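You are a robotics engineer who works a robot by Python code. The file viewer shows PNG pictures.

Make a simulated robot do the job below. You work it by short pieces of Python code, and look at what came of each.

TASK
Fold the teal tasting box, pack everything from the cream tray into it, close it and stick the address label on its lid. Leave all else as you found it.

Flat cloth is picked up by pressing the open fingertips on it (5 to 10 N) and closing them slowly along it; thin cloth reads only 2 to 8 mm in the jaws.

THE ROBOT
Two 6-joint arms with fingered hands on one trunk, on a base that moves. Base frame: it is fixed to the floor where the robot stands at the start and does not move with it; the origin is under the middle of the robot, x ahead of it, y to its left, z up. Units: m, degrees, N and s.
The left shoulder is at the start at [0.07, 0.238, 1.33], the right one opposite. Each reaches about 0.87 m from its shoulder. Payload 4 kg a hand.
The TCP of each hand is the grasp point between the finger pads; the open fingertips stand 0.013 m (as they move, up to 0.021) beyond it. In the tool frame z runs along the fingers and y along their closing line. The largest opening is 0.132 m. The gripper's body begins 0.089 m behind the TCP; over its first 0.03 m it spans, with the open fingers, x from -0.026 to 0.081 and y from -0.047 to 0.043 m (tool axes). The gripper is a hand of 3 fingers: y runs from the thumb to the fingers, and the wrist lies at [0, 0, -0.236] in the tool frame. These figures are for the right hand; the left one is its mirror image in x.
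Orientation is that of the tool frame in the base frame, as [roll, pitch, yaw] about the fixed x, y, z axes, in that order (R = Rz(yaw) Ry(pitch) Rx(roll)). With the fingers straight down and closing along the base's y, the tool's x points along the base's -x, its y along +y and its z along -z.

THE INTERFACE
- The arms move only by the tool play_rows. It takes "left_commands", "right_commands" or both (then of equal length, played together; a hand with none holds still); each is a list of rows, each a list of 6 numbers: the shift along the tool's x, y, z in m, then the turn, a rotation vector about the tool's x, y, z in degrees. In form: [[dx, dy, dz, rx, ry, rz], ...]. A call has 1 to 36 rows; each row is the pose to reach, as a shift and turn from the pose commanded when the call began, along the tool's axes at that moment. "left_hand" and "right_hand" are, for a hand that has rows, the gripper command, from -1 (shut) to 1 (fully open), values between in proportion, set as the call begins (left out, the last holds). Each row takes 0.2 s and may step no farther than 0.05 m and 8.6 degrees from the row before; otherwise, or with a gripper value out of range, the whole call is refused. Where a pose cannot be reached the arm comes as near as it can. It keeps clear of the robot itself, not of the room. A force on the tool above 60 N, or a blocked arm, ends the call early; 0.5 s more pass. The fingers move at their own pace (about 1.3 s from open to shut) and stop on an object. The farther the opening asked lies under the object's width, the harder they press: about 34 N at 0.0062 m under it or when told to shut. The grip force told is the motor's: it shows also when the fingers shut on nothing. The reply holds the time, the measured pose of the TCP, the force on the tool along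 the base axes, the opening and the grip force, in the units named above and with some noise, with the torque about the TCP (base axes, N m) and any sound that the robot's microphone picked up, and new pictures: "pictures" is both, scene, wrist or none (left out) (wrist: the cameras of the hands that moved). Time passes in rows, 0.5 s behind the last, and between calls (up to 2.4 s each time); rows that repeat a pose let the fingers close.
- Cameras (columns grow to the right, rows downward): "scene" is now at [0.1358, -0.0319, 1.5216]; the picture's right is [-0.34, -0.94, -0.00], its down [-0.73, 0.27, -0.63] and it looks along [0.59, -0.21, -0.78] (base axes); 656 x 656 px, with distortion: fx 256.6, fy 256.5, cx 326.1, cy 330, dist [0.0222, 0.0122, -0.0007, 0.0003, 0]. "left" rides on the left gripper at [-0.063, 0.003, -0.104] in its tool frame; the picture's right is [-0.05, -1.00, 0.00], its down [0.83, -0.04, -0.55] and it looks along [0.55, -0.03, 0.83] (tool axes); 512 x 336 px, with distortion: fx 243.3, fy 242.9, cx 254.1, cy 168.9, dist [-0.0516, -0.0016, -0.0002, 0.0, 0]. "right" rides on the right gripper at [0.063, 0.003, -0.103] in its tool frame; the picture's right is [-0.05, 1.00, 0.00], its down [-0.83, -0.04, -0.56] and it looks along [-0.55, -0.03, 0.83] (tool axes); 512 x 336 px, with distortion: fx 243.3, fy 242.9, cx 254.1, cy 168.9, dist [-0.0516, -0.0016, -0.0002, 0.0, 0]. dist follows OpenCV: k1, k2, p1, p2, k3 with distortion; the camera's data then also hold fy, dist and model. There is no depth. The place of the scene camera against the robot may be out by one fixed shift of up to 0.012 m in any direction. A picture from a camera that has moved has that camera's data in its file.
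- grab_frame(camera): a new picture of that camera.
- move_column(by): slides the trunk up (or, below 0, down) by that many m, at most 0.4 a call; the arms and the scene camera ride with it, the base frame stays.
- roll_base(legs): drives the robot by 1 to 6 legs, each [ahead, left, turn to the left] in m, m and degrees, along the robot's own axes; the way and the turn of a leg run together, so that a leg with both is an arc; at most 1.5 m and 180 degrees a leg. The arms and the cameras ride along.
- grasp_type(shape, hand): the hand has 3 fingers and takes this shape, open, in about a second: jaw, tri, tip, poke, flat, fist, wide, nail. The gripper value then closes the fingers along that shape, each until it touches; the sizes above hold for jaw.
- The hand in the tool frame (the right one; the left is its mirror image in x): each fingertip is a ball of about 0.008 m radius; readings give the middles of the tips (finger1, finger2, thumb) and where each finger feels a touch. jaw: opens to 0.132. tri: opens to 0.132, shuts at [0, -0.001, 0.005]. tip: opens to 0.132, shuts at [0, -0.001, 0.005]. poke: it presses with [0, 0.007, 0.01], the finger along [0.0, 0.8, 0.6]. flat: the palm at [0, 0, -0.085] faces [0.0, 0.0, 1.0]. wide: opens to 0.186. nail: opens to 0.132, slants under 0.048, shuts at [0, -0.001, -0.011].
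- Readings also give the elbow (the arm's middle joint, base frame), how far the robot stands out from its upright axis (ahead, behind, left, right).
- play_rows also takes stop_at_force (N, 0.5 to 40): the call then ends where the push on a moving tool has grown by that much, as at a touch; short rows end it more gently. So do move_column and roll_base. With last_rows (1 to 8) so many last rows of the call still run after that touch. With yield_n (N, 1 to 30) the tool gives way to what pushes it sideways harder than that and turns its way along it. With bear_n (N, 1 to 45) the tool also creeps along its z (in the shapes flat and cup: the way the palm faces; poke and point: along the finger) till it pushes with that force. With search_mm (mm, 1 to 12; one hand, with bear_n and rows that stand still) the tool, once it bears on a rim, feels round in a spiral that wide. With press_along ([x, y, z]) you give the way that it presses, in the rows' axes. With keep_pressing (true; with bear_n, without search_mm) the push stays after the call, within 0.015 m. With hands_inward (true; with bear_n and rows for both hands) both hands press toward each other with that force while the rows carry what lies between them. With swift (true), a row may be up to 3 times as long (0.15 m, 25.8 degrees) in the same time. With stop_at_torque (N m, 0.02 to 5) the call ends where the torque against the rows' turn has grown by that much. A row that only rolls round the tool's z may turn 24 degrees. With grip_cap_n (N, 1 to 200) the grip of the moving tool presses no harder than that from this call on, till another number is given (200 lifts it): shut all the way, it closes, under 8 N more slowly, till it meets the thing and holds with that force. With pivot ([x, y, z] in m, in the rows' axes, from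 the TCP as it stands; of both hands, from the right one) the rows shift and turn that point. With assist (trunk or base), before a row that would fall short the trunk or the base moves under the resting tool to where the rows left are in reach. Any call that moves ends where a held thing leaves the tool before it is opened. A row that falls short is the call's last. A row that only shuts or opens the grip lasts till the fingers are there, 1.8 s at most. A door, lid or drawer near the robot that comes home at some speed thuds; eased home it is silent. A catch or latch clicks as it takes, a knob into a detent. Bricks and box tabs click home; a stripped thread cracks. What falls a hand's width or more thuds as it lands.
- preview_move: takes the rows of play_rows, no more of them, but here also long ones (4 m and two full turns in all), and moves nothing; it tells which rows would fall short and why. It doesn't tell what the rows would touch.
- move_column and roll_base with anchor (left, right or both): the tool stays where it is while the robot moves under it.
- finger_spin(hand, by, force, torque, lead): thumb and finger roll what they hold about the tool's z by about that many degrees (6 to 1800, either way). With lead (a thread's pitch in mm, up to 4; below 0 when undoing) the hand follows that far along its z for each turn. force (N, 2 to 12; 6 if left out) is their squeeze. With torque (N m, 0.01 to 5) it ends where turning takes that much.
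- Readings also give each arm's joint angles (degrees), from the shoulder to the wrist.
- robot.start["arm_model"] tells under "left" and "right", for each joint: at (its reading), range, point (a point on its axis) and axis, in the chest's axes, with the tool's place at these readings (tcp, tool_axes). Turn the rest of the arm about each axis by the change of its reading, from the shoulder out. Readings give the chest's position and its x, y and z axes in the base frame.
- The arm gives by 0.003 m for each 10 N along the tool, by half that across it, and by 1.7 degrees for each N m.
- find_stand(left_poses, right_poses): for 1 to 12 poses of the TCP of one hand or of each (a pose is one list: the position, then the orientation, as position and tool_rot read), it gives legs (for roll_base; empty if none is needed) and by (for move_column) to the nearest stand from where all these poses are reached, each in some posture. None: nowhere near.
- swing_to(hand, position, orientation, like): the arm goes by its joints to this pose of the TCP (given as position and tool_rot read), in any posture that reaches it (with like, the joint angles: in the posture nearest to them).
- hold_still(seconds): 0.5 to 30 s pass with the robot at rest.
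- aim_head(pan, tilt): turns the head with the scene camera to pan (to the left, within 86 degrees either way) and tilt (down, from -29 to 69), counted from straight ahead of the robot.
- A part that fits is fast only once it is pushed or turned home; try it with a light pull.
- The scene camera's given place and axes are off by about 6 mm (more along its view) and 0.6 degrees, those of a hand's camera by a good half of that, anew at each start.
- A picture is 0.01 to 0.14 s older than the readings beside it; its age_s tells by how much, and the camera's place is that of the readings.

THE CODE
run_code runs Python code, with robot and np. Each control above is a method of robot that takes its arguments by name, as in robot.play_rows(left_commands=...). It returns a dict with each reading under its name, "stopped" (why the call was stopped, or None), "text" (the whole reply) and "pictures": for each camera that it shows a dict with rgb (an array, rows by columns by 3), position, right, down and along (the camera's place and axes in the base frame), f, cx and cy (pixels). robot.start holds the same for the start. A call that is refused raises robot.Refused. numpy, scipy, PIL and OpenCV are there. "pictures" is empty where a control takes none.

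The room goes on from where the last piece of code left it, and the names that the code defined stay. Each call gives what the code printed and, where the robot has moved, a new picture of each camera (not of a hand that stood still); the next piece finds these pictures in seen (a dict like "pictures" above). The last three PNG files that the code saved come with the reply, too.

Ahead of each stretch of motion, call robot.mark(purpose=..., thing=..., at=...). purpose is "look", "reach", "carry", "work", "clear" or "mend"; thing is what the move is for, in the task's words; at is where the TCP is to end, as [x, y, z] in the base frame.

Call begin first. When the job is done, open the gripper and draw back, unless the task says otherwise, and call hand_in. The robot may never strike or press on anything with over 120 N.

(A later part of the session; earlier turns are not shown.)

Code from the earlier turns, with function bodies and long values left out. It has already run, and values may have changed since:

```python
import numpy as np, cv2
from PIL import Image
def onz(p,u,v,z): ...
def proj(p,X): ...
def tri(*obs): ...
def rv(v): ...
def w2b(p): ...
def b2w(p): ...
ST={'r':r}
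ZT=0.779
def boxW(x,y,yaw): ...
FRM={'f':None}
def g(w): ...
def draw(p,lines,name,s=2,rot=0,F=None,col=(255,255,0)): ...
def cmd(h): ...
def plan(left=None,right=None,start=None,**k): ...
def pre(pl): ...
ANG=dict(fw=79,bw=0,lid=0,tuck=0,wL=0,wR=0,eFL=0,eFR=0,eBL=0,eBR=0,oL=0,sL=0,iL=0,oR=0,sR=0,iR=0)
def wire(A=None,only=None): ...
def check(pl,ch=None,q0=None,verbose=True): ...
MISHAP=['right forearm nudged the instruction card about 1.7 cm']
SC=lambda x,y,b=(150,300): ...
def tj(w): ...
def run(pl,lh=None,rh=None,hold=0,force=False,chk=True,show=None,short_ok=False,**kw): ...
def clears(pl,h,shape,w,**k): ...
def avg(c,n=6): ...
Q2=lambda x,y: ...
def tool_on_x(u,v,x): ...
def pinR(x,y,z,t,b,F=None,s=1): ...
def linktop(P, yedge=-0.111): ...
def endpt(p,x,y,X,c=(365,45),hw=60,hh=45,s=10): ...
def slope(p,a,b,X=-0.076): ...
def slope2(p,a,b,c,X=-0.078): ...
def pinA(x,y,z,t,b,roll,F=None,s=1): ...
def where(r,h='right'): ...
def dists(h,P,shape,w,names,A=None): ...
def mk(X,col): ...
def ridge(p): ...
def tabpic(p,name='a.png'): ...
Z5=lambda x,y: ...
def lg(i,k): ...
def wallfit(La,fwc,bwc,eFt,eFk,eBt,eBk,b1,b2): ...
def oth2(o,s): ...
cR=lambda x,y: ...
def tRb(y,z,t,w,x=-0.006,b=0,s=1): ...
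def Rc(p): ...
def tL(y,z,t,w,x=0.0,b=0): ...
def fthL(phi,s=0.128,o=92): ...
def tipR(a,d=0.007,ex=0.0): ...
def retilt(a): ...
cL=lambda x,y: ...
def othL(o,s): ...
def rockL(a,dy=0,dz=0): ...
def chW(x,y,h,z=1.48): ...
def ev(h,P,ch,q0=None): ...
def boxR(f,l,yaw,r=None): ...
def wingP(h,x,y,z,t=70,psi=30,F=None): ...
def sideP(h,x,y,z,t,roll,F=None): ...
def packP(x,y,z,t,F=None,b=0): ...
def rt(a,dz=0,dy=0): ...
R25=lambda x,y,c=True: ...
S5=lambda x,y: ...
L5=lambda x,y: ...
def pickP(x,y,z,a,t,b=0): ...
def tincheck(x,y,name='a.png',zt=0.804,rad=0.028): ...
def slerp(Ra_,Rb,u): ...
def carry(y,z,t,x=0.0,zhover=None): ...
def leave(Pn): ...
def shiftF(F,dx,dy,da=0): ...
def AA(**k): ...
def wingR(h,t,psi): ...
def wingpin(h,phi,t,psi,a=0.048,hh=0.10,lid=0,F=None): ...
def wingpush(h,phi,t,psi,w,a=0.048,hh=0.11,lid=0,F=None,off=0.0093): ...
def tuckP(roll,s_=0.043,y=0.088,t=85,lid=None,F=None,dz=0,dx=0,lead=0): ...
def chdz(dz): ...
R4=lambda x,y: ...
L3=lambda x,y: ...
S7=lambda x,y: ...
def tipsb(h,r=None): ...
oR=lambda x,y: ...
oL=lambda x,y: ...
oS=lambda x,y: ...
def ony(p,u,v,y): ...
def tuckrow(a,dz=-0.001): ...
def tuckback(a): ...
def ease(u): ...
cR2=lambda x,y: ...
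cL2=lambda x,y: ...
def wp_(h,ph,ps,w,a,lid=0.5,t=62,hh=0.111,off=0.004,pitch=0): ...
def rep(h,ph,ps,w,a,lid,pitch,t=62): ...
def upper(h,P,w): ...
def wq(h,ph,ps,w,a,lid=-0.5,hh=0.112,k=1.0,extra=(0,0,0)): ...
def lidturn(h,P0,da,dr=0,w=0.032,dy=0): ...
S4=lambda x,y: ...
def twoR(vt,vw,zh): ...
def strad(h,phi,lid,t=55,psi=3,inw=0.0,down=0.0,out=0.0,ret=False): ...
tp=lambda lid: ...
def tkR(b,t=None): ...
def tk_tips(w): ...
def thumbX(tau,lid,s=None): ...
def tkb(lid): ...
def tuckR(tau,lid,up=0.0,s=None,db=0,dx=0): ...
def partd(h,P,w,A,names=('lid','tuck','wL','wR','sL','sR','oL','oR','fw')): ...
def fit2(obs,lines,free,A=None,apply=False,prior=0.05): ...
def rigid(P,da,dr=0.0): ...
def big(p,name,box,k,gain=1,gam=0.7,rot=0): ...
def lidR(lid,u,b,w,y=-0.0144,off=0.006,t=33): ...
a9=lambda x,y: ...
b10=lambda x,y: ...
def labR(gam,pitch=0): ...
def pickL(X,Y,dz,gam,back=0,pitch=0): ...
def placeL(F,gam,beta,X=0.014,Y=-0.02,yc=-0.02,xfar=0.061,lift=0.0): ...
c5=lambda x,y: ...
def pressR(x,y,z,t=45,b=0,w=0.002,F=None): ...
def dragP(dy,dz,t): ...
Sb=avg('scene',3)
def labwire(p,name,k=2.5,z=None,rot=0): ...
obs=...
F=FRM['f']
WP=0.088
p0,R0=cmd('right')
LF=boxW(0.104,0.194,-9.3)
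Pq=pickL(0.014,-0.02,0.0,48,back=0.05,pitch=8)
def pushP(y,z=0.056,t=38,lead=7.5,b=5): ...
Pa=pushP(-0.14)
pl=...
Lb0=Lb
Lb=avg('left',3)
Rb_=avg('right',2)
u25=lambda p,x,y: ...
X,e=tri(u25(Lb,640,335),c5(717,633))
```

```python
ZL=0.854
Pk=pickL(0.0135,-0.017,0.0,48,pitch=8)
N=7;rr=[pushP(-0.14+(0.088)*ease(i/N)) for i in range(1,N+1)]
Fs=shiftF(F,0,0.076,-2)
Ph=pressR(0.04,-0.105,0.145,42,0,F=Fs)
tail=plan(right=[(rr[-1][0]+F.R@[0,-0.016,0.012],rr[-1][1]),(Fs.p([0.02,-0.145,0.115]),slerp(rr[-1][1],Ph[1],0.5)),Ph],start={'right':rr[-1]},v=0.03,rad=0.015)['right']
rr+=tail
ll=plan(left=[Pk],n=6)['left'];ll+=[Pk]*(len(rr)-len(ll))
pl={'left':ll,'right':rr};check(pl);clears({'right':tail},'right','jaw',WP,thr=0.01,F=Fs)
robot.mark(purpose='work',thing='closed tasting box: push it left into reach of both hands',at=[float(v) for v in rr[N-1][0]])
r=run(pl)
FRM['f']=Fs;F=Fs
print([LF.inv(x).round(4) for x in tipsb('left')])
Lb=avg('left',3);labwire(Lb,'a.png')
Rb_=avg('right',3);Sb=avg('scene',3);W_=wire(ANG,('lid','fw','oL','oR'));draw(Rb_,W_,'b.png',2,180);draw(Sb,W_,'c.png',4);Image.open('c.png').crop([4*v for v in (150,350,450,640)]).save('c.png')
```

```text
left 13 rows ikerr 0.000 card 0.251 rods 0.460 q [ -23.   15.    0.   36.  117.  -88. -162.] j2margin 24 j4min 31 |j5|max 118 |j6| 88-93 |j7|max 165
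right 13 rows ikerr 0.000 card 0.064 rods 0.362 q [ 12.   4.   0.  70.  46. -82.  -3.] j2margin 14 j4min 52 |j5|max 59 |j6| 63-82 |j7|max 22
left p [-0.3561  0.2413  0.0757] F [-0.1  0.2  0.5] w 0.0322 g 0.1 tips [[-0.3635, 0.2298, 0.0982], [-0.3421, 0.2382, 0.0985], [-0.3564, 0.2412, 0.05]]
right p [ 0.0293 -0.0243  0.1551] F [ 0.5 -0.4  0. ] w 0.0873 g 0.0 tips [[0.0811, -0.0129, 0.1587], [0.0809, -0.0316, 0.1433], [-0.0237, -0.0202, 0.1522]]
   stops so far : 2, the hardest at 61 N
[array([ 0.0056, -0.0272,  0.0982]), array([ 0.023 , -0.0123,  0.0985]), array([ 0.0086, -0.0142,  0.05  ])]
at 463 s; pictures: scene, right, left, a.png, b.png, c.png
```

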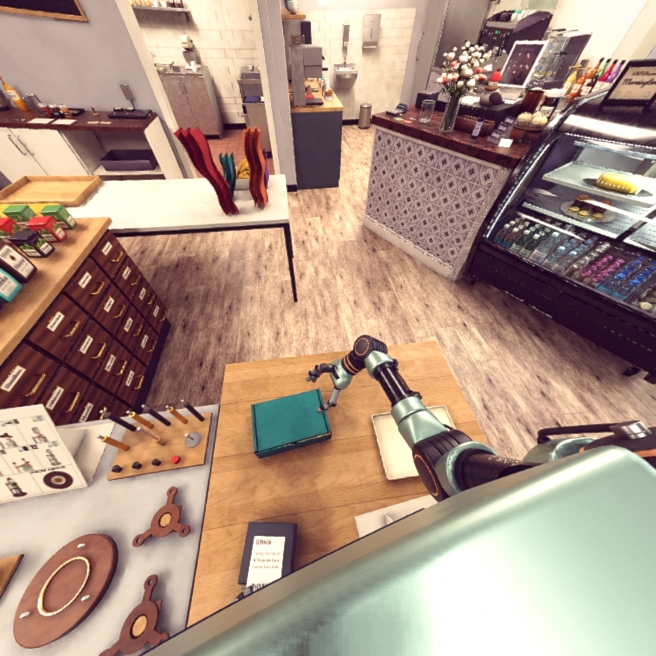

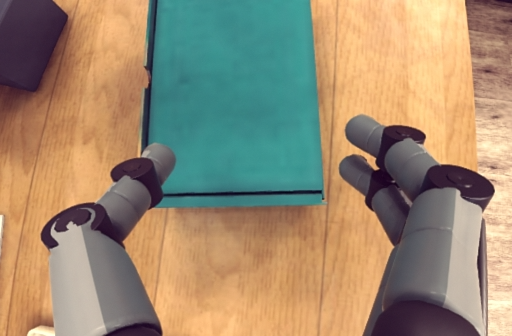

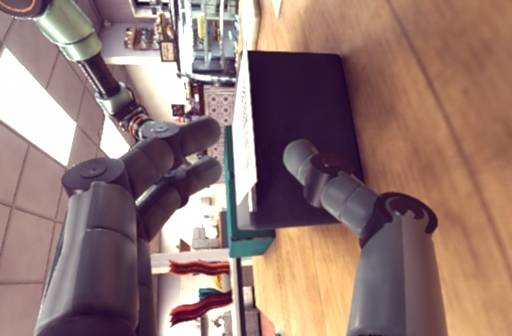

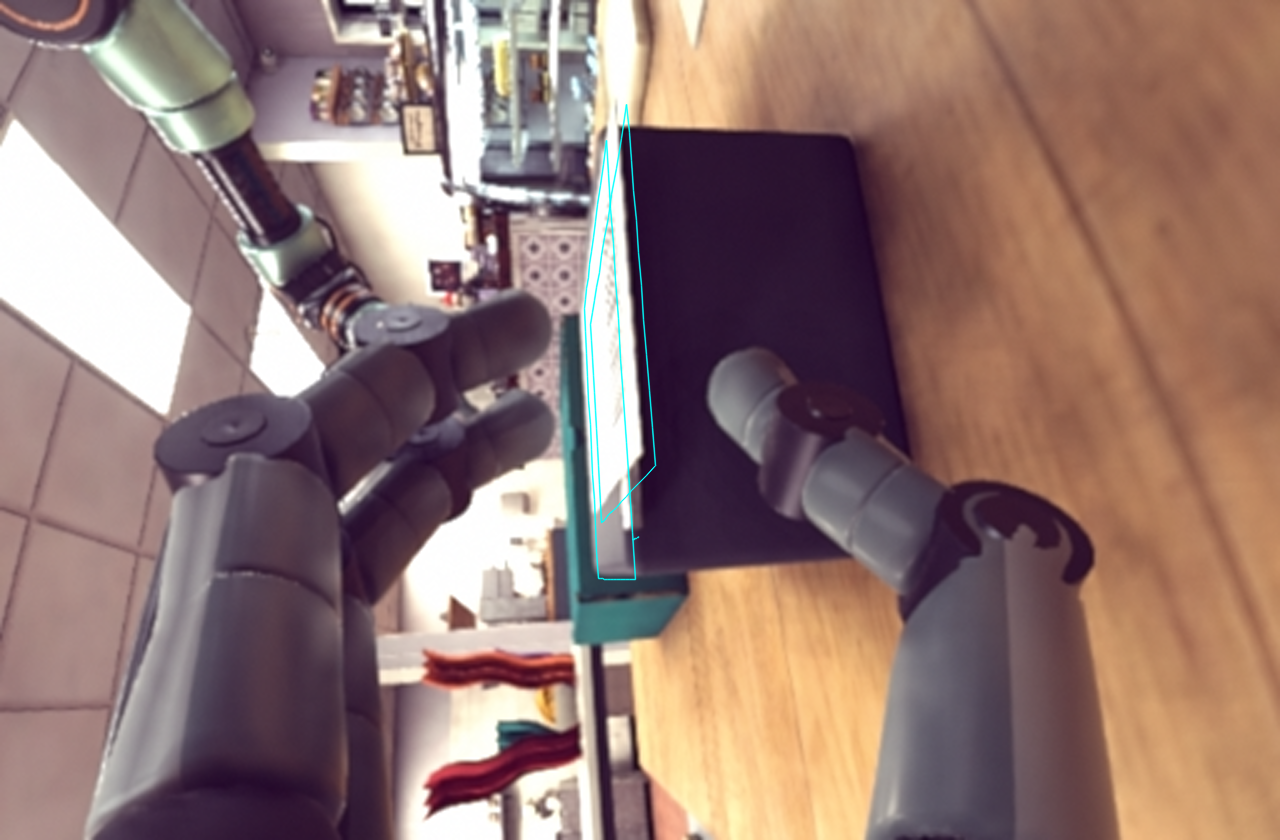

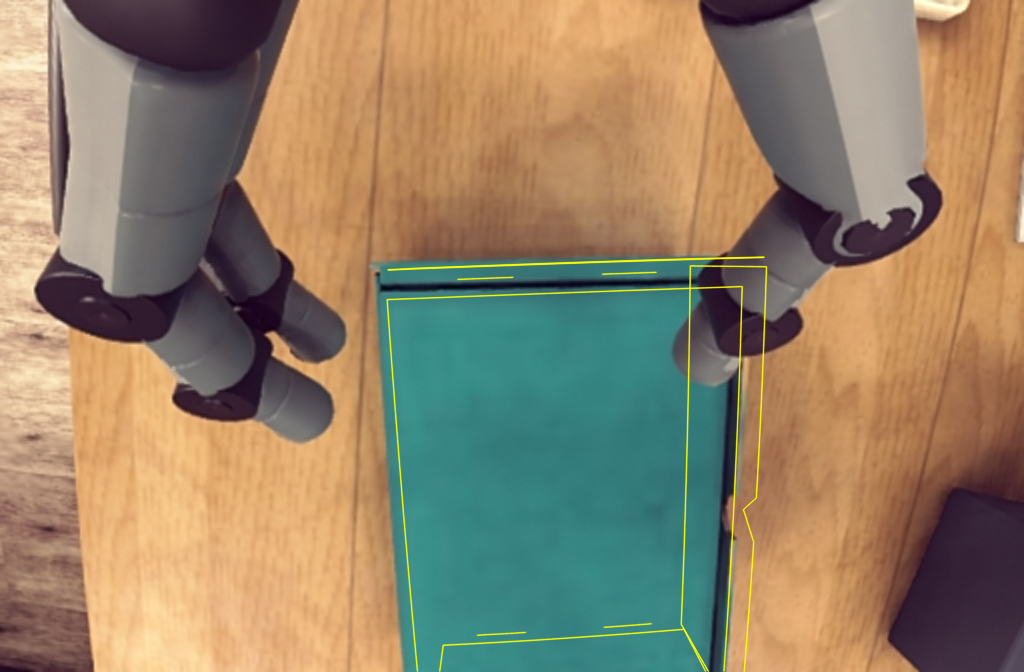

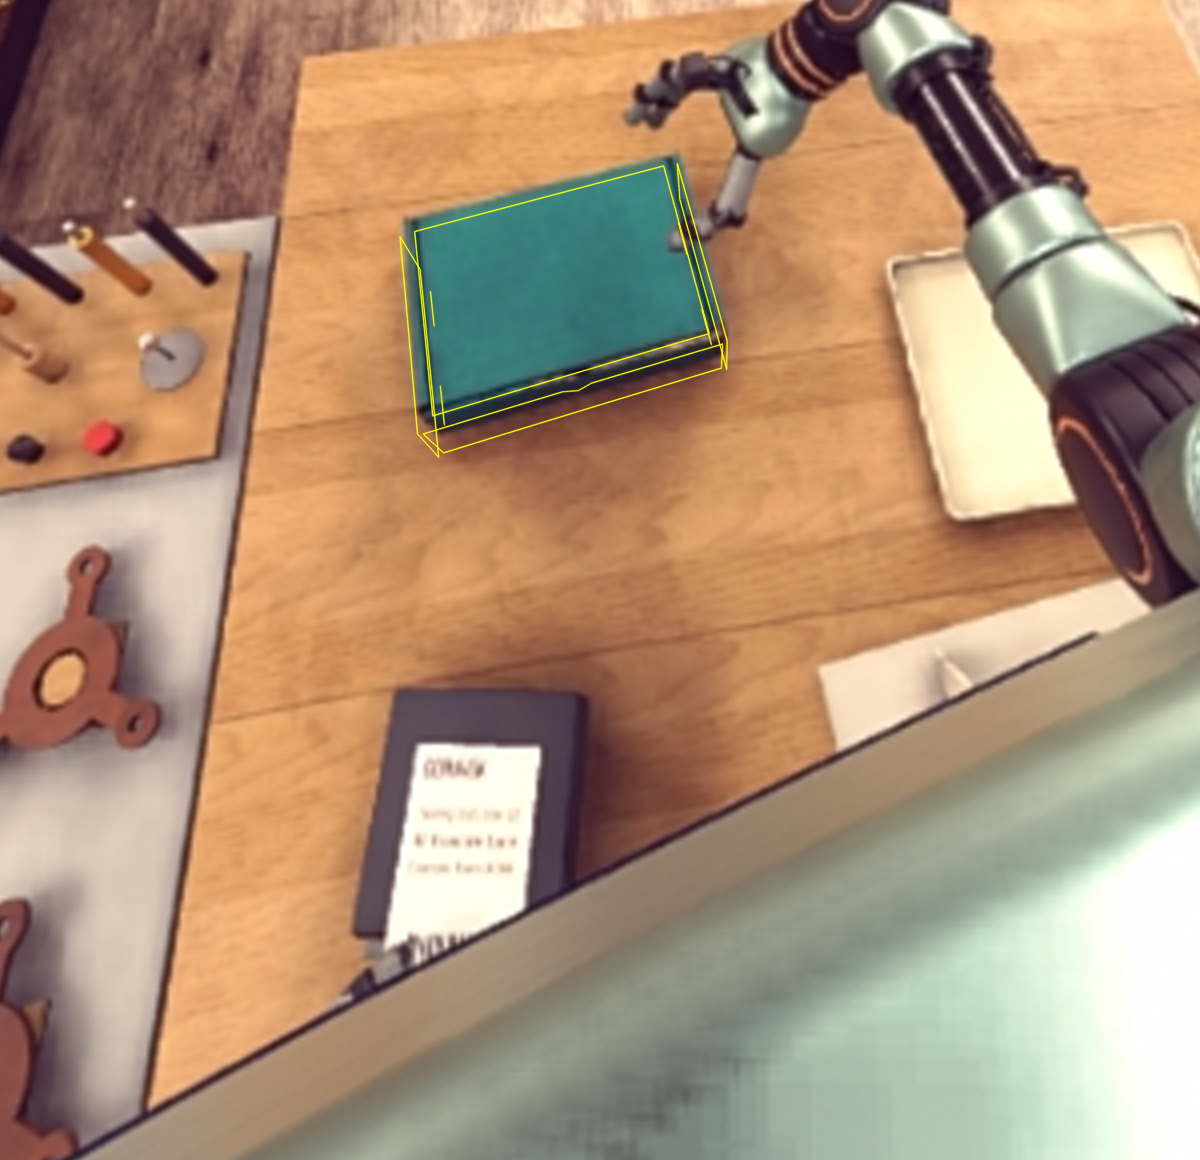

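```python
Pk=pickL(0.0138,-0.0175,0.0005,48,pitch=8)
robot.mark(purpose='reach',thing='free corner of the address label',at=[float(v) for v in Pk[0]])
r=run({'left':[Pk]*4},lh=-1,grip_cap_n=14,force=True)
print([LF.inv(x).round(4) for x in tipsb('left')],r['left_fingertips'],r.get('left_touch'),np.array(r['left_ft_torque'])@LF.R)
Lb=avg('left',3);labwire(Lb,'a.png');Sb=avg('scene',3);big(Sb,'c.png',(220,505,320,615),8,gam=1)
```

```text
left p [-0.3614  0.1525  0.0763] Fmean [ 0.27 -0.42  2.79] w 0.0 g 13.5 tips [[-0.3697, 0.1418, 0.0819], [-0.3486, 0.152, 0.0827], [-0.3609, 0.1512, 0.068]]
   touch [[-0.3685, 0.1419, 0.0768], [-0.3483, 0.1526, 0.0761], [-0.3601, 0.151, 0.0765]]
   stops so far : 2, the hardest at 61 N
[array([ 0.0043, -0.0268,  0.0819]), array([ 0.0215, -0.0108,  0.0827]), array([ 0.01  , -0.0152,  0.068 ])] [[-0.0121, 0.0064, 0.0054], [0.0114, 0.0072, 0.0049], [-0.0001, -0.008, 0.0026]] [[-0.0109, 0.0014, 0.0065], [0.0119, 0.0006, 0.0054], [0.0005, 0.0005, 0.0019]] [-0.0349 -0.0537  0.04  ]
at 465 s; pictures: scene, left, a.png, c.png
```

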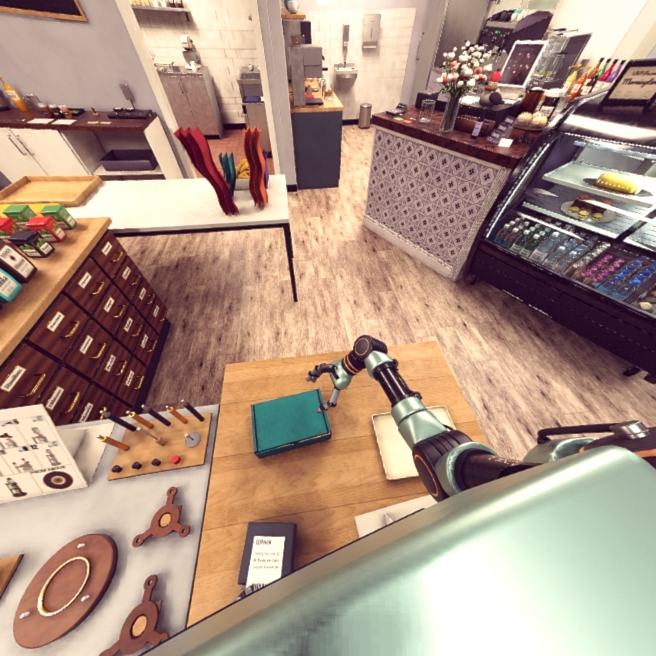

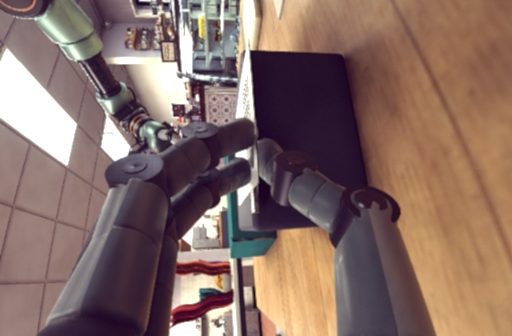

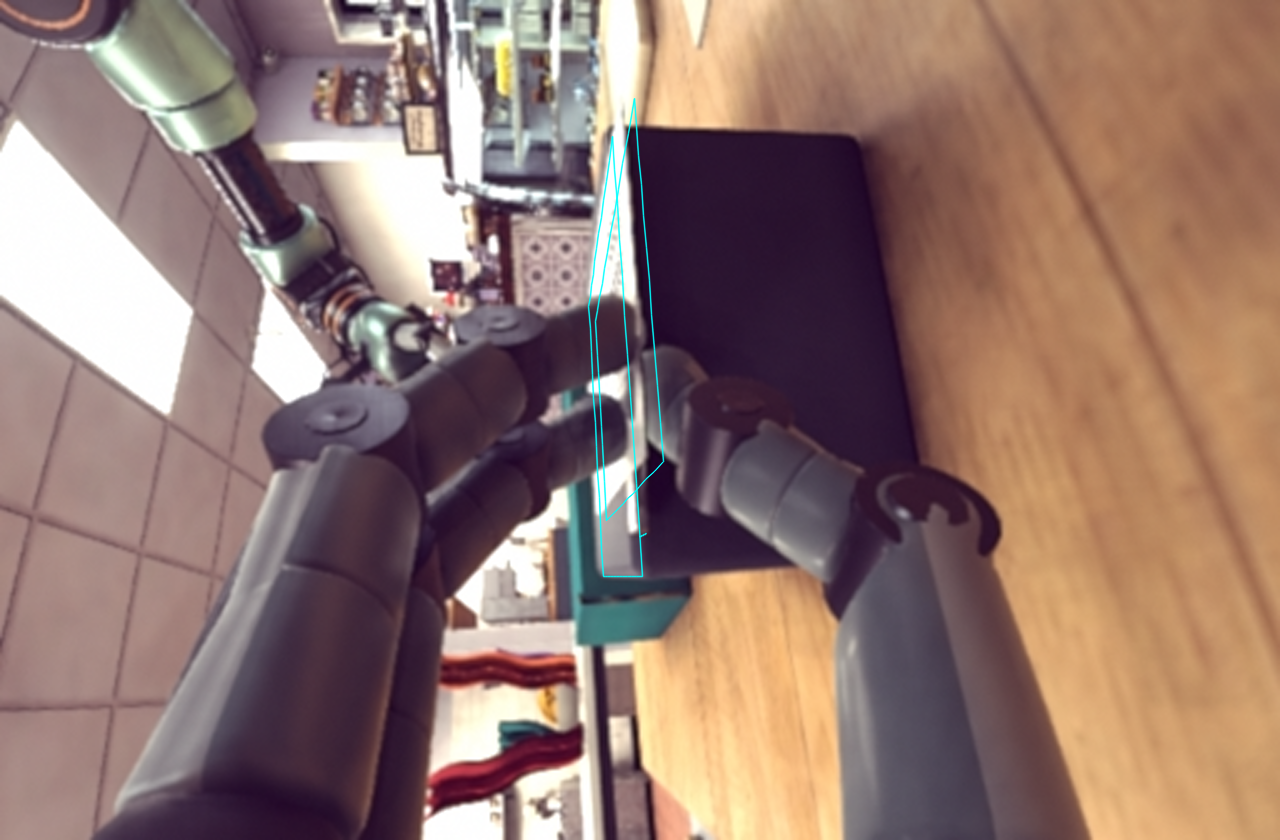

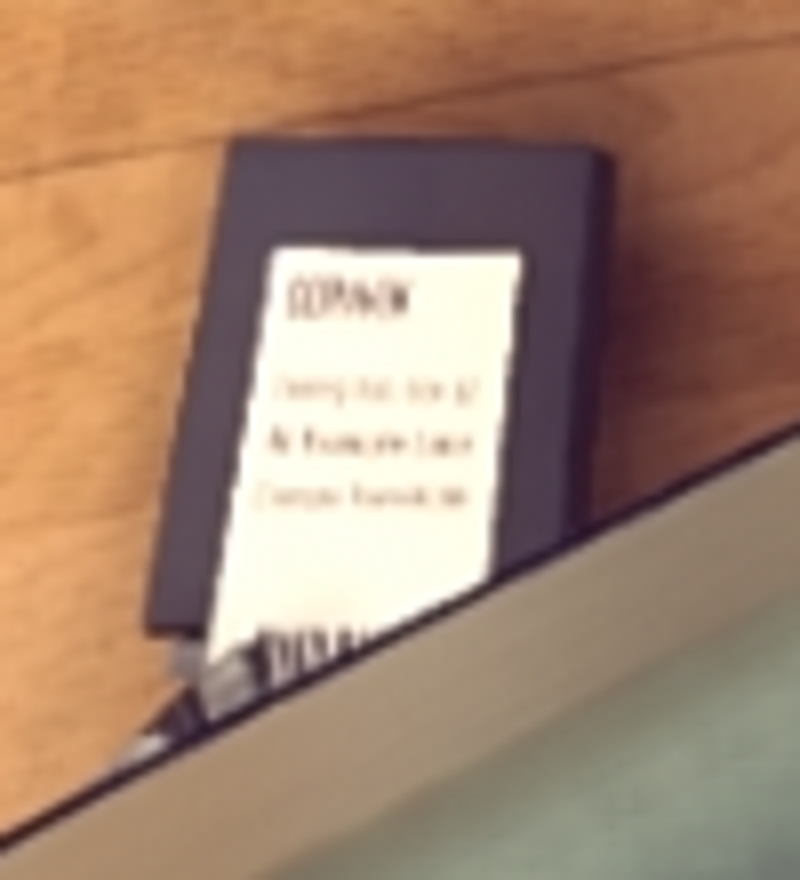

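```python
p0,R0=cmd('left')
ll=[(p0+LF.R@np.array([-dx,0,dz]),R0) for dx,dz in((0.002,0.002),(0.006,0.005),(0.010,0.009),(0.013,0.014),(0.014,0.019))]
robot.mark(purpose='work',thing='address label: peel it off the dispenser',at=[float(v) for v in ll[-1][0]])
r=run({'left':ll},stop_at_force=10)
print([LF.inv(x).round(4) for x in tipsb('left')],r['left_fingertips'],r.get('left_touch'),np.array(r['left_ft_torque'])@LF.R)
Lb=avg('left',3);big(Lb,'a.png',(0,0,512,336),2,gam=1);Sb=avg('scene',3);big(Sb,'c.png',(220,505,320,615),8,gam=1)
```

```text
left p [-0.3736  0.1571  0.0958] F [-0.3 -0.3  0. ] w 0.0 g 14.0 tips [[-0.3819, 0.1463, 0.1014], [-0.3598, 0.156, 0.1001], [-0.3731, 0.1557, 0.0875]]
   touch [[-0.3835, 0.1481, 0.0956], [-0.3621, 0.159, 0.0949], [-0.3716, 0.153, 0.095]]
   stops so far : 2, the hardest at 61 N
[array([-0.0087, -0.0261,  0.1014]), array([ 0.0097, -0.0103,  0.1001]), array([-0.003 , -0.0145,  0.0875])] [[-0.0121, 0.0064, 0.0054], [0.0121, 0.0052, 0.0061], [-0.0001, -0.008, 0.0026]] [[-0.0128, 0.0004, 0.004], [0.0112, -0.0005, 0.0032], [0.0001, -0.0002, 0.0046]] [-0.0032 -0.0221  0.    ]
at 467 s; pictures: scene, left, a.png, c.png
```

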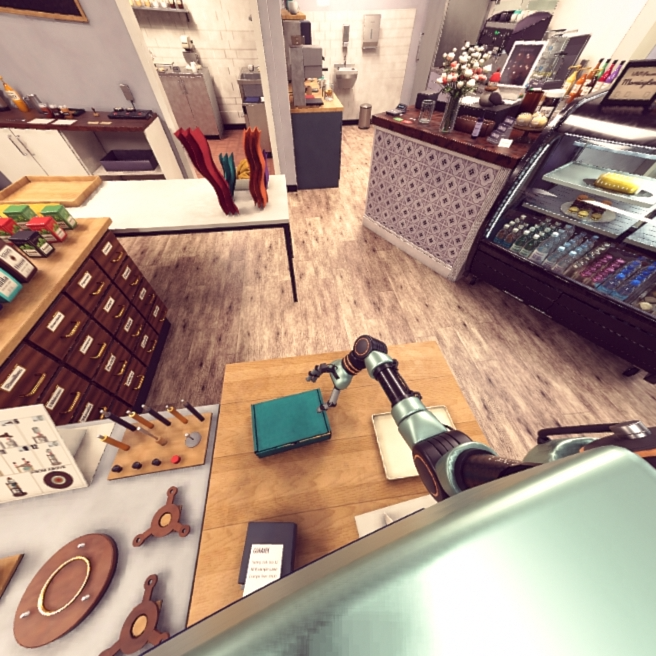

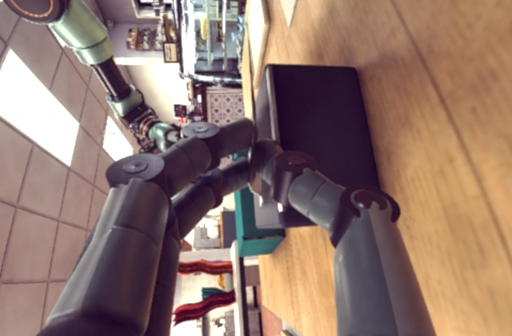

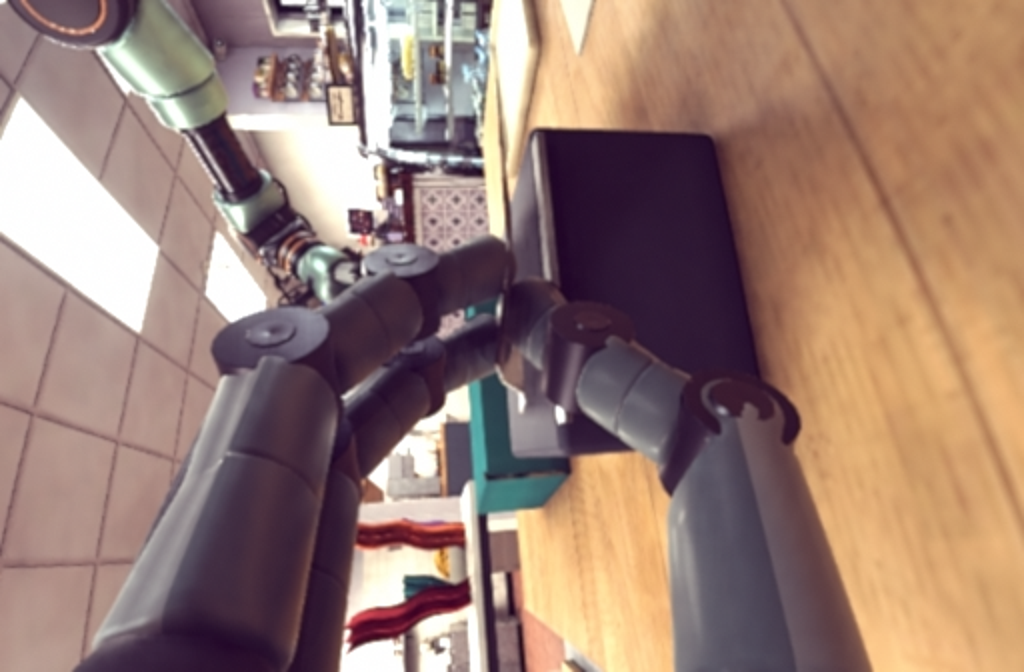

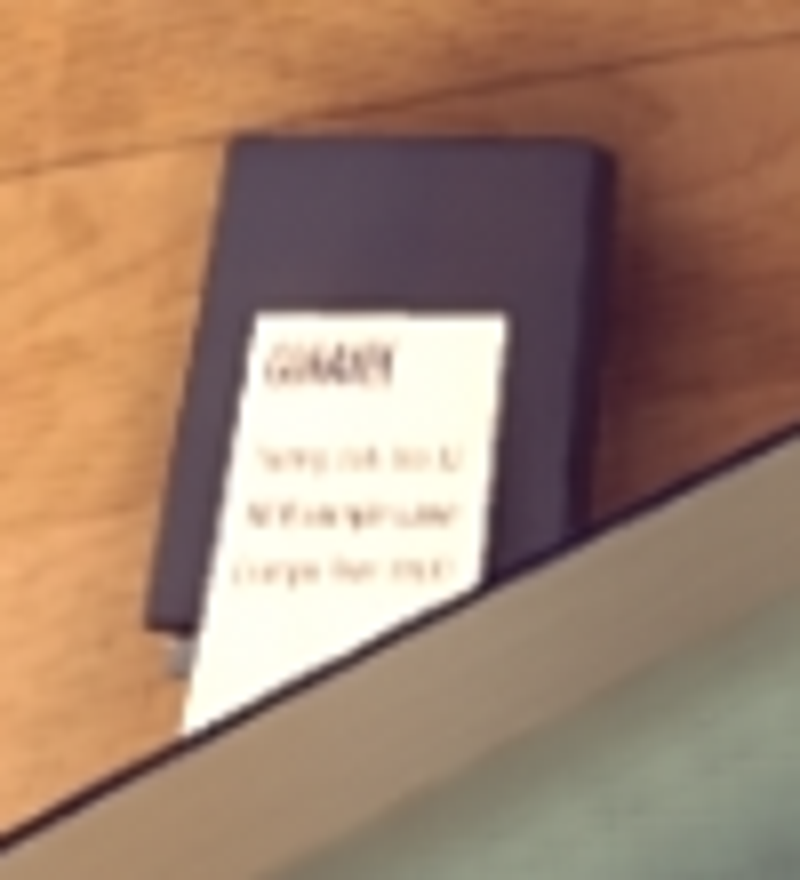

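```python
Lb=avg('left',6);big(Lb,'a.png',(215,20,305,235),6,gain=1.5,gam=0.7,rot=-90)
```

```text
at 467 s; pictures: a.png
```

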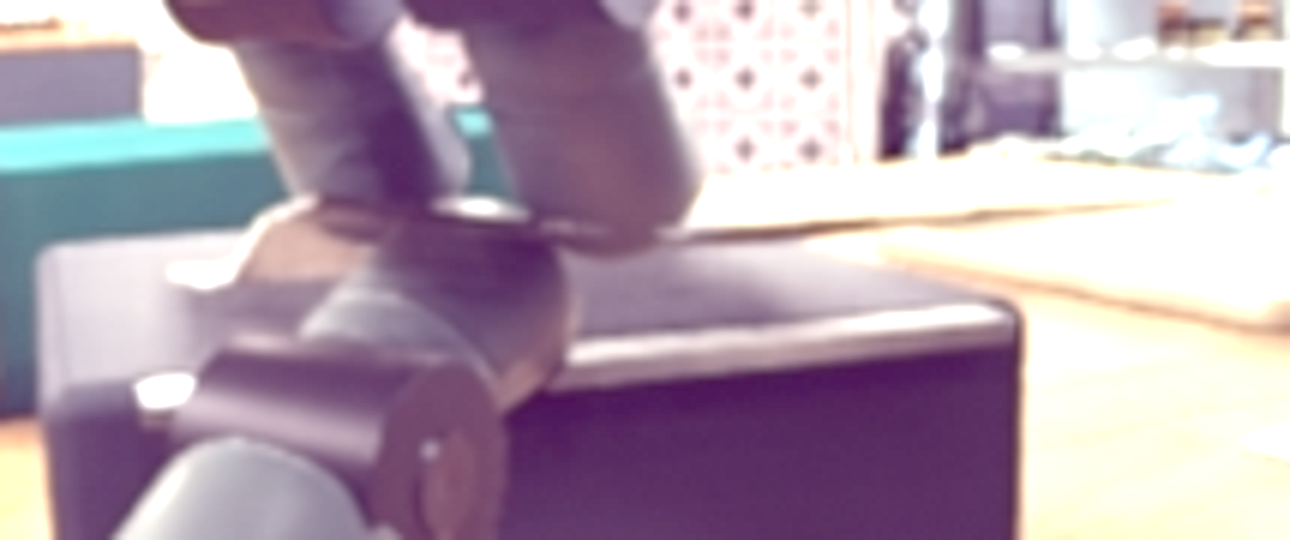

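```python
obs=[(Rb_,cR2(371,264),'oR',(.077,.078,-.001)),(Rb_,cR2(724,512),'fw',(.066,0)),
     (Sb,tuple(np.array(SC(403,219,(150,350)))-[.3,-.8]),'oL',(.077,-.078,-.001)),(Sb,tuple(np.array(SC(680,154,(150,350)))-[.3,-.8]),'oR',(.077,.078,-.001)),(Sb,tuple(np.array(SC(725,335,(150,350)))-[.3,-.8]),'oR',(.077,-.076,-.001)),(Sb,tuple(np.array(SC(418,410,(150,350)))-[.3,-.8]),'oL',(.077,.076,-.001))]
lines=[(Rb_,cR2(402,660),'lid',(0,-.1,-.001),(0,.1,-.001)),(Rb_,cR2(650,285),'lid',(0,-.108,-.001),(.15,-.108,-.001))]
Fn=fit2(obs,lines,(),apply=True);F=FRM['f']
def holdL(x,y,z,beta,gam=48,pitch=8,roll=0,yaw=0,F=None):
    F=F or FRM['f'];R=rv([0,0,yaw])@rv([0,beta,0])@rv([roll,0,0])@labR(gam,pitch);return F.p(np.array([x,y,z])-0.0045*R[:,2]),F.R@R
Ph=holdL(-0.085,0.002,0.185,0);p0,R0=cmd('left');print(b2w(p0),b2w(Ph[0]))
pl=plan(left=[(p0+[0,0,0.06],R0),(w2b([0.14,0.175,0.975]),slerp(R0,Ph[1],0.15)),(w2b([0.3,0.12,0.975]),slerp(R0,Ph[1],0.7)),Ph],v=0.03,rad=0.04)
check(pl)
robot.mark(purpose='carry',thing='address label to the lid of the tasting box',at=[float(v) for v in holdL(-0.044,0.002,0.1,0)[0]])
r=run(pl,force=True)
print(r['left_fingertips'],r.get('left_touch'))
Lb=avg('left',3);Rb_=avg('right',3);Sb=avg('scene',3)
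big(Lb,'a.png',(150,0,400,336),3,gam=1,rot=-90);big(Rb_,'b.png',(0,0,512,336),2,gam=1);big(Sb,'c.png',(210,370,350,490),8,gam=1)
```

```text
shift [ 0.0039 -0.0022] dyaw -0.6 {} res [[0.4, 0.4], [-2.5, -0.3], [-0.2, 1.4], [0.4, 0.1], [1.0, -1.6], [-0.2, 2.0], [-2.6, 0.0], [-0.4, 0.0]] W [0.4935 0.0746] 7.1
[0.0983 0.1809 0.8742] [0.4056 0.069  0.9646]
left 15 rows ikerr 0.000 card 0.196 rods 0.298 q [ -22.   -7.    0.   81.   96.  -53. -123.] j2margin 2 j4min 56 |j5|max 124 |j6| 53-84 |j7|max 156
left p [-0.0888  0.0047  0.1854] F [-0.1 -0.   0.1] w 0.0 g 14.2 tips [[-0.0937, -0.008, 0.191], [-0.0753, 0.0077, 0.1897], [-0.0879, 0.0035, 0.1771]]
   touch [[-0.095, -0.0059, 0.1857], [-0.0775, 0.0091, 0.1842], [-0.0863, 0.0018, 0.1847]]
   stops so far : 2, the hardest at 61 N
[[-0.0121, 0.0064, 0.0054], [0.0121, 0.0052, 0.0061], [-0.0001, -0.008, 0.0026]] [[-0.0117, 0.0008, 0.0037], [0.0114, -0.0006, 0.0044], [0.0, -0.0002, 0.0039]]
at 470 s; pictures: scene, left, a.png, b.png, c.png
```

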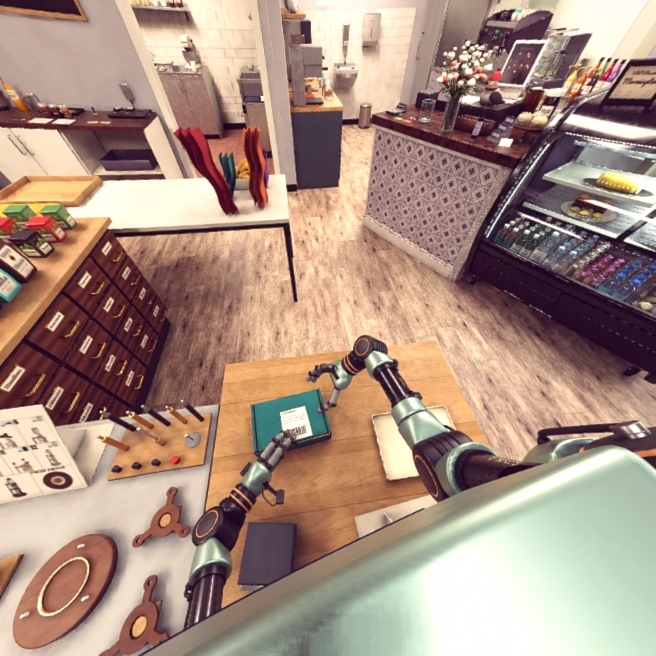

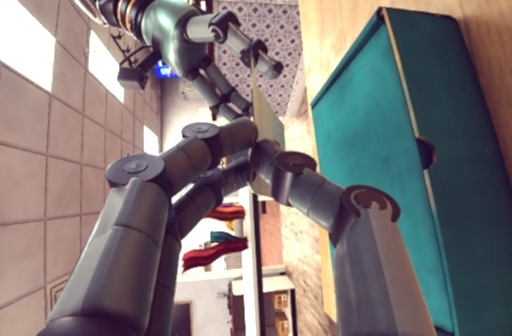

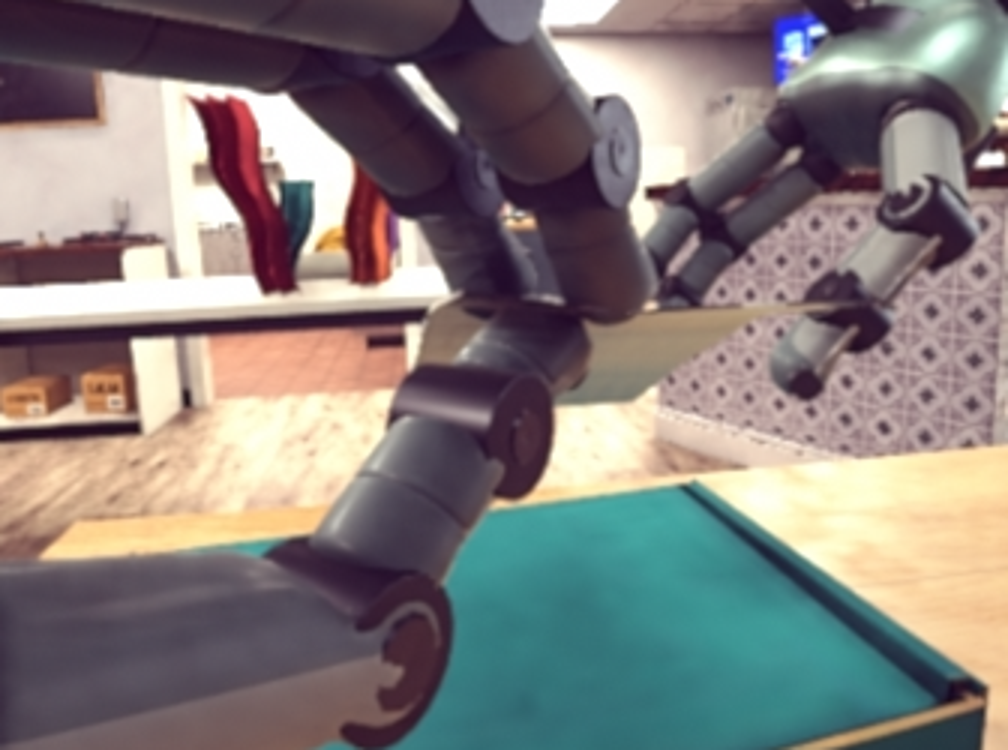

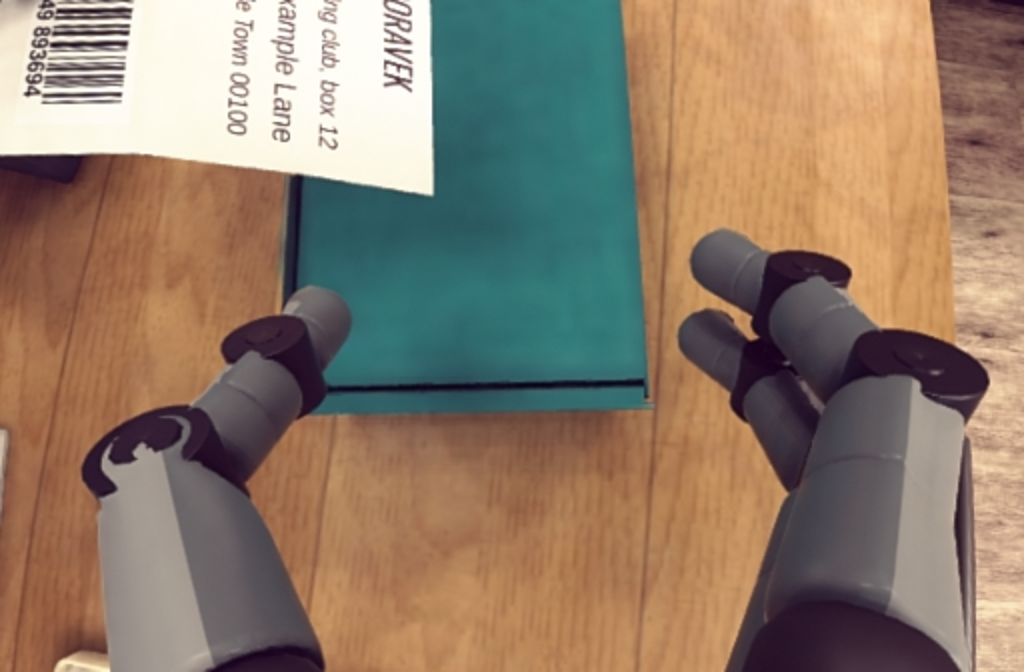

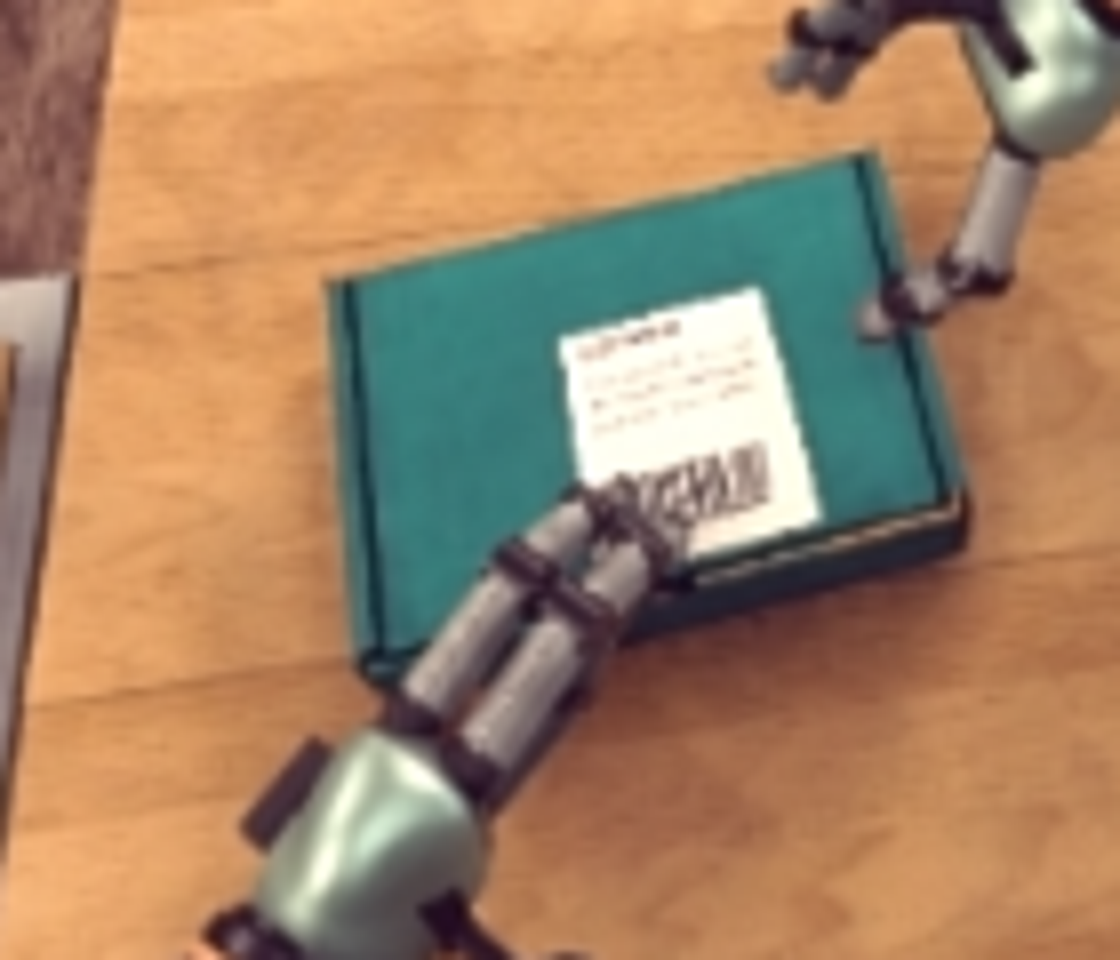

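```python
s8=lambda x,y,o=(210,370):(Sb,o[0]+(x+.5)/8-.5-0.3,o[1]+(y+.5)/8-.5+0.8)
r2=lambda x,y:(Rb_,(x+.5)/2-.5-4.5,(y+.5)/2-.5+1.5)
l3=lambda X,Y:(Lb,150+(Y+.5)/3-.5+2.3,(1008-X-.5)/3-.5+2.0)
for nm,ob in(('FR all',(s8(760,285),r2(434,195),l3(632,401))),('FR s+r',(s8(760,285),r2(434,195))),('FR r+l',(r2(434,195),l3(632,401))),('NR',(s8(822,522),l3(843,303))),('bend',(r2(135,153),l3(705,352)))):
    X,e=tri(*ob);print(nm,F.inv(X),e)
FRc=tri(s8(760,285),r2(434,195),l3(632,401))[0]
print('FL',F.inv(onz(*s8(558,337),FRc[2])),'FR',F.inv(onz(*s8(760,285),FRc[2])))
print('lid corners',[F.inv(onz(*s8(*q),ZT+0.077)).round(4) for q in((357,280),(853,155),(947,497),(385,650))])
print('tips',np.array(s8(872,322)[1:])-proj(Sb,tipsb('right')[2])[0])
```

```text
FR all [ 0.0048 -0.0553  0.1399] [0.0017, 0.0025, 0.0013]
FR s+r [ 0.0044 -0.0563  0.142 ] [0.0018, 0.0018]
FR r+l [ 0.0035 -0.0551  0.1394] [0.0017, 0.0017]
NR [-0.0967 -0.0544  0.1832] [0.0044, 0.0044]
bend [-0.0648 -0.0483  0.1691] [0.0072, 0.0072]
FL [0.0069 0.0234 0.1399] FR [ 0.0066 -0.0549  0.1399]
lid corners [array([0.081 , 0.1067, 0.077 ]), array([ 0.081, -0.107,  0.077]), array([-0.0706, -0.1088,  0.077 ]), array([-0.0679,  0.1084,  0.077 ])]
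tips [-0.9177  0.6642]
at 470 s; pictures: none, as the robot has not moved
```

```python
F=FRM['f'];YP=-0.002
ways=[holdL(-0.04,YP,0.168,5),holdL(-0.0225,YP,0.145,9)]
ll=plan(left=ways,v=0.022,rad=0.02,ease=False)['left']
ll=[slp for slp in ll]+[holdL(x,YP,z,b) for x,z,b in((-0.0215,0.136,10),(-0.0245,0.129,13),(-0.028,0.122,17),(-0.031,0.117,20.5),(-0.0325,0.114,22))]
print(len(ll));check({'left':ll})
for P in ll[-6:]: print(F.inv(P[0]),partd('left',P,0.002,ANG,('lid','fw','sL')),'|',partd('left',P,0.010,ANG,('lid','fw','sL')))
Pr=pressR(0.046,-0.035,0.112,42,0);p0,R0=cmd('right')
k=len(ll)-5
rr=[(p0,R0)]*k+plan(right=[Pr],n=5)['right'];check({'right':rr});print(pre({'left':ll,'right':rr}))
```

```text
9
left 9 rows ikerr 0.000 card 0.205 rods 0.246 q [ -8.  -7.   0.  67.  78. -49. -95.] j2margin 2 j4min 65 |j5|max 94 |j6| 48-52 |j7|max 120
[-0.0253  0.0013  0.1461]  | 
[-0.0243  0.0013  0.1371]  | 
[-0.0273  0.0013  0.1303]  | 
[-0.0307  0.0013  0.1235] lid-th2 11 | lid-th2 10, fw-th2 11
[-0.0336  0.0013  0.1186] lid-th2 9, fw-th2 10 | lid-th2 8, fw-th2 8
[-0.035   0.0013  0.1157] lid-th2 8, fw-th2 7 | lid-th2 7, fw-th2 5
right 9 rows ikerr 0.000 card 0.083 rods 0.294 q [ 16.  -4.   0.  58.  40. -74.  -6.] j2margin 6 j4min 58 |j5|max 46 |j6| 74-82 |j7|max 6
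[]
at 470 s; pictures: scene
```

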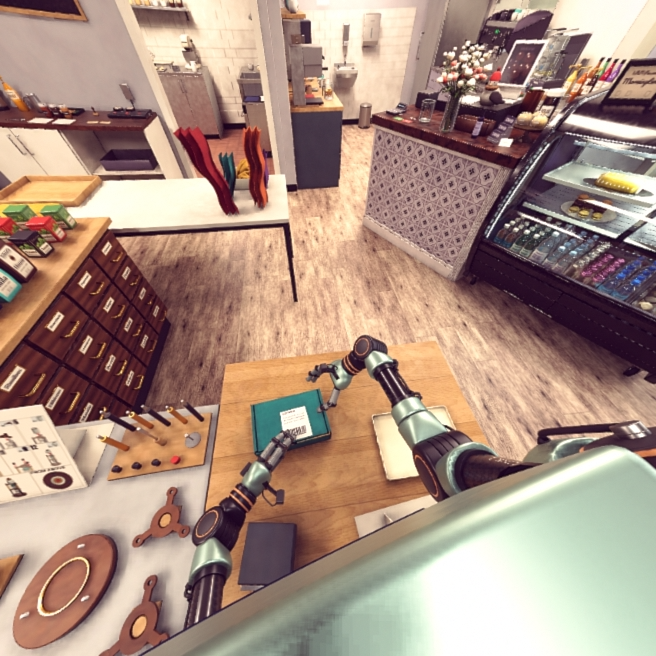

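```python
robot.mark(purpose='carry',thing='address label: lay it on the lid, far edge first',at=[float(v) for v in ll[-1][0]])
r=run({'left':ll,'right':rr},rh=g(0.004),force=True)
print(r['left_fingertips'],r.get('left_touch'),r['right_fingertips'])
Lb=avg('left',3);Rb_=avg('right',3);Sb=avg('scene',3)
big(Lb,'a.png',(120,0,400,336),3,gam=1,rot=-90);big(Rb_,'b.png',(0,0,512,336),2,gam=1);big(Sb,'c.png',(210,370,350,490),8,gam=1)
```

```text
left p [-0.0358  0.0011  0.1151] F [-0.3 -1.  -0.9] w 0.0 g 13.8 tips [[-0.0382, -0.0116, 0.122], [-0.0216, 0.0042, 0.1141], [-0.038, -0.0, 0.1071]]
   touch [[-0.042, -0.0097, 0.1164], [-0.0254, 0.0056, 0.1106], [-0.033, -0.0021, 0.1125]]
right p [ 0.0363 -0.028   0.1228] F [-0.7  0.7 -0.1] w 0.0306 g 0.1 tips [[0.0587, -0.0167, 0.1273], [0.0582, -0.0334, 0.1109], [0.0099, -0.0251, 0.1195]]
   stops so far : 2, the hardest at 61 N
[[-0.0121, 0.0064, 0.0054], [0.0121, 0.0052, 0.0061], [-0.0001, -0.008, 0.0026]] [[-0.0119, -0.0005, 0.004], [0.0114, 0.0003, 0.0043], [0.0005, -0.0007, 0.0049]] [[0.0115, 0.0224, 0.0043], [-0.0119, 0.0219, 0.0053], [-0.0001, -0.0264, 0.0043]]
at 474 s; pictures: scene, right, left, a.png, b.png, c.png
```

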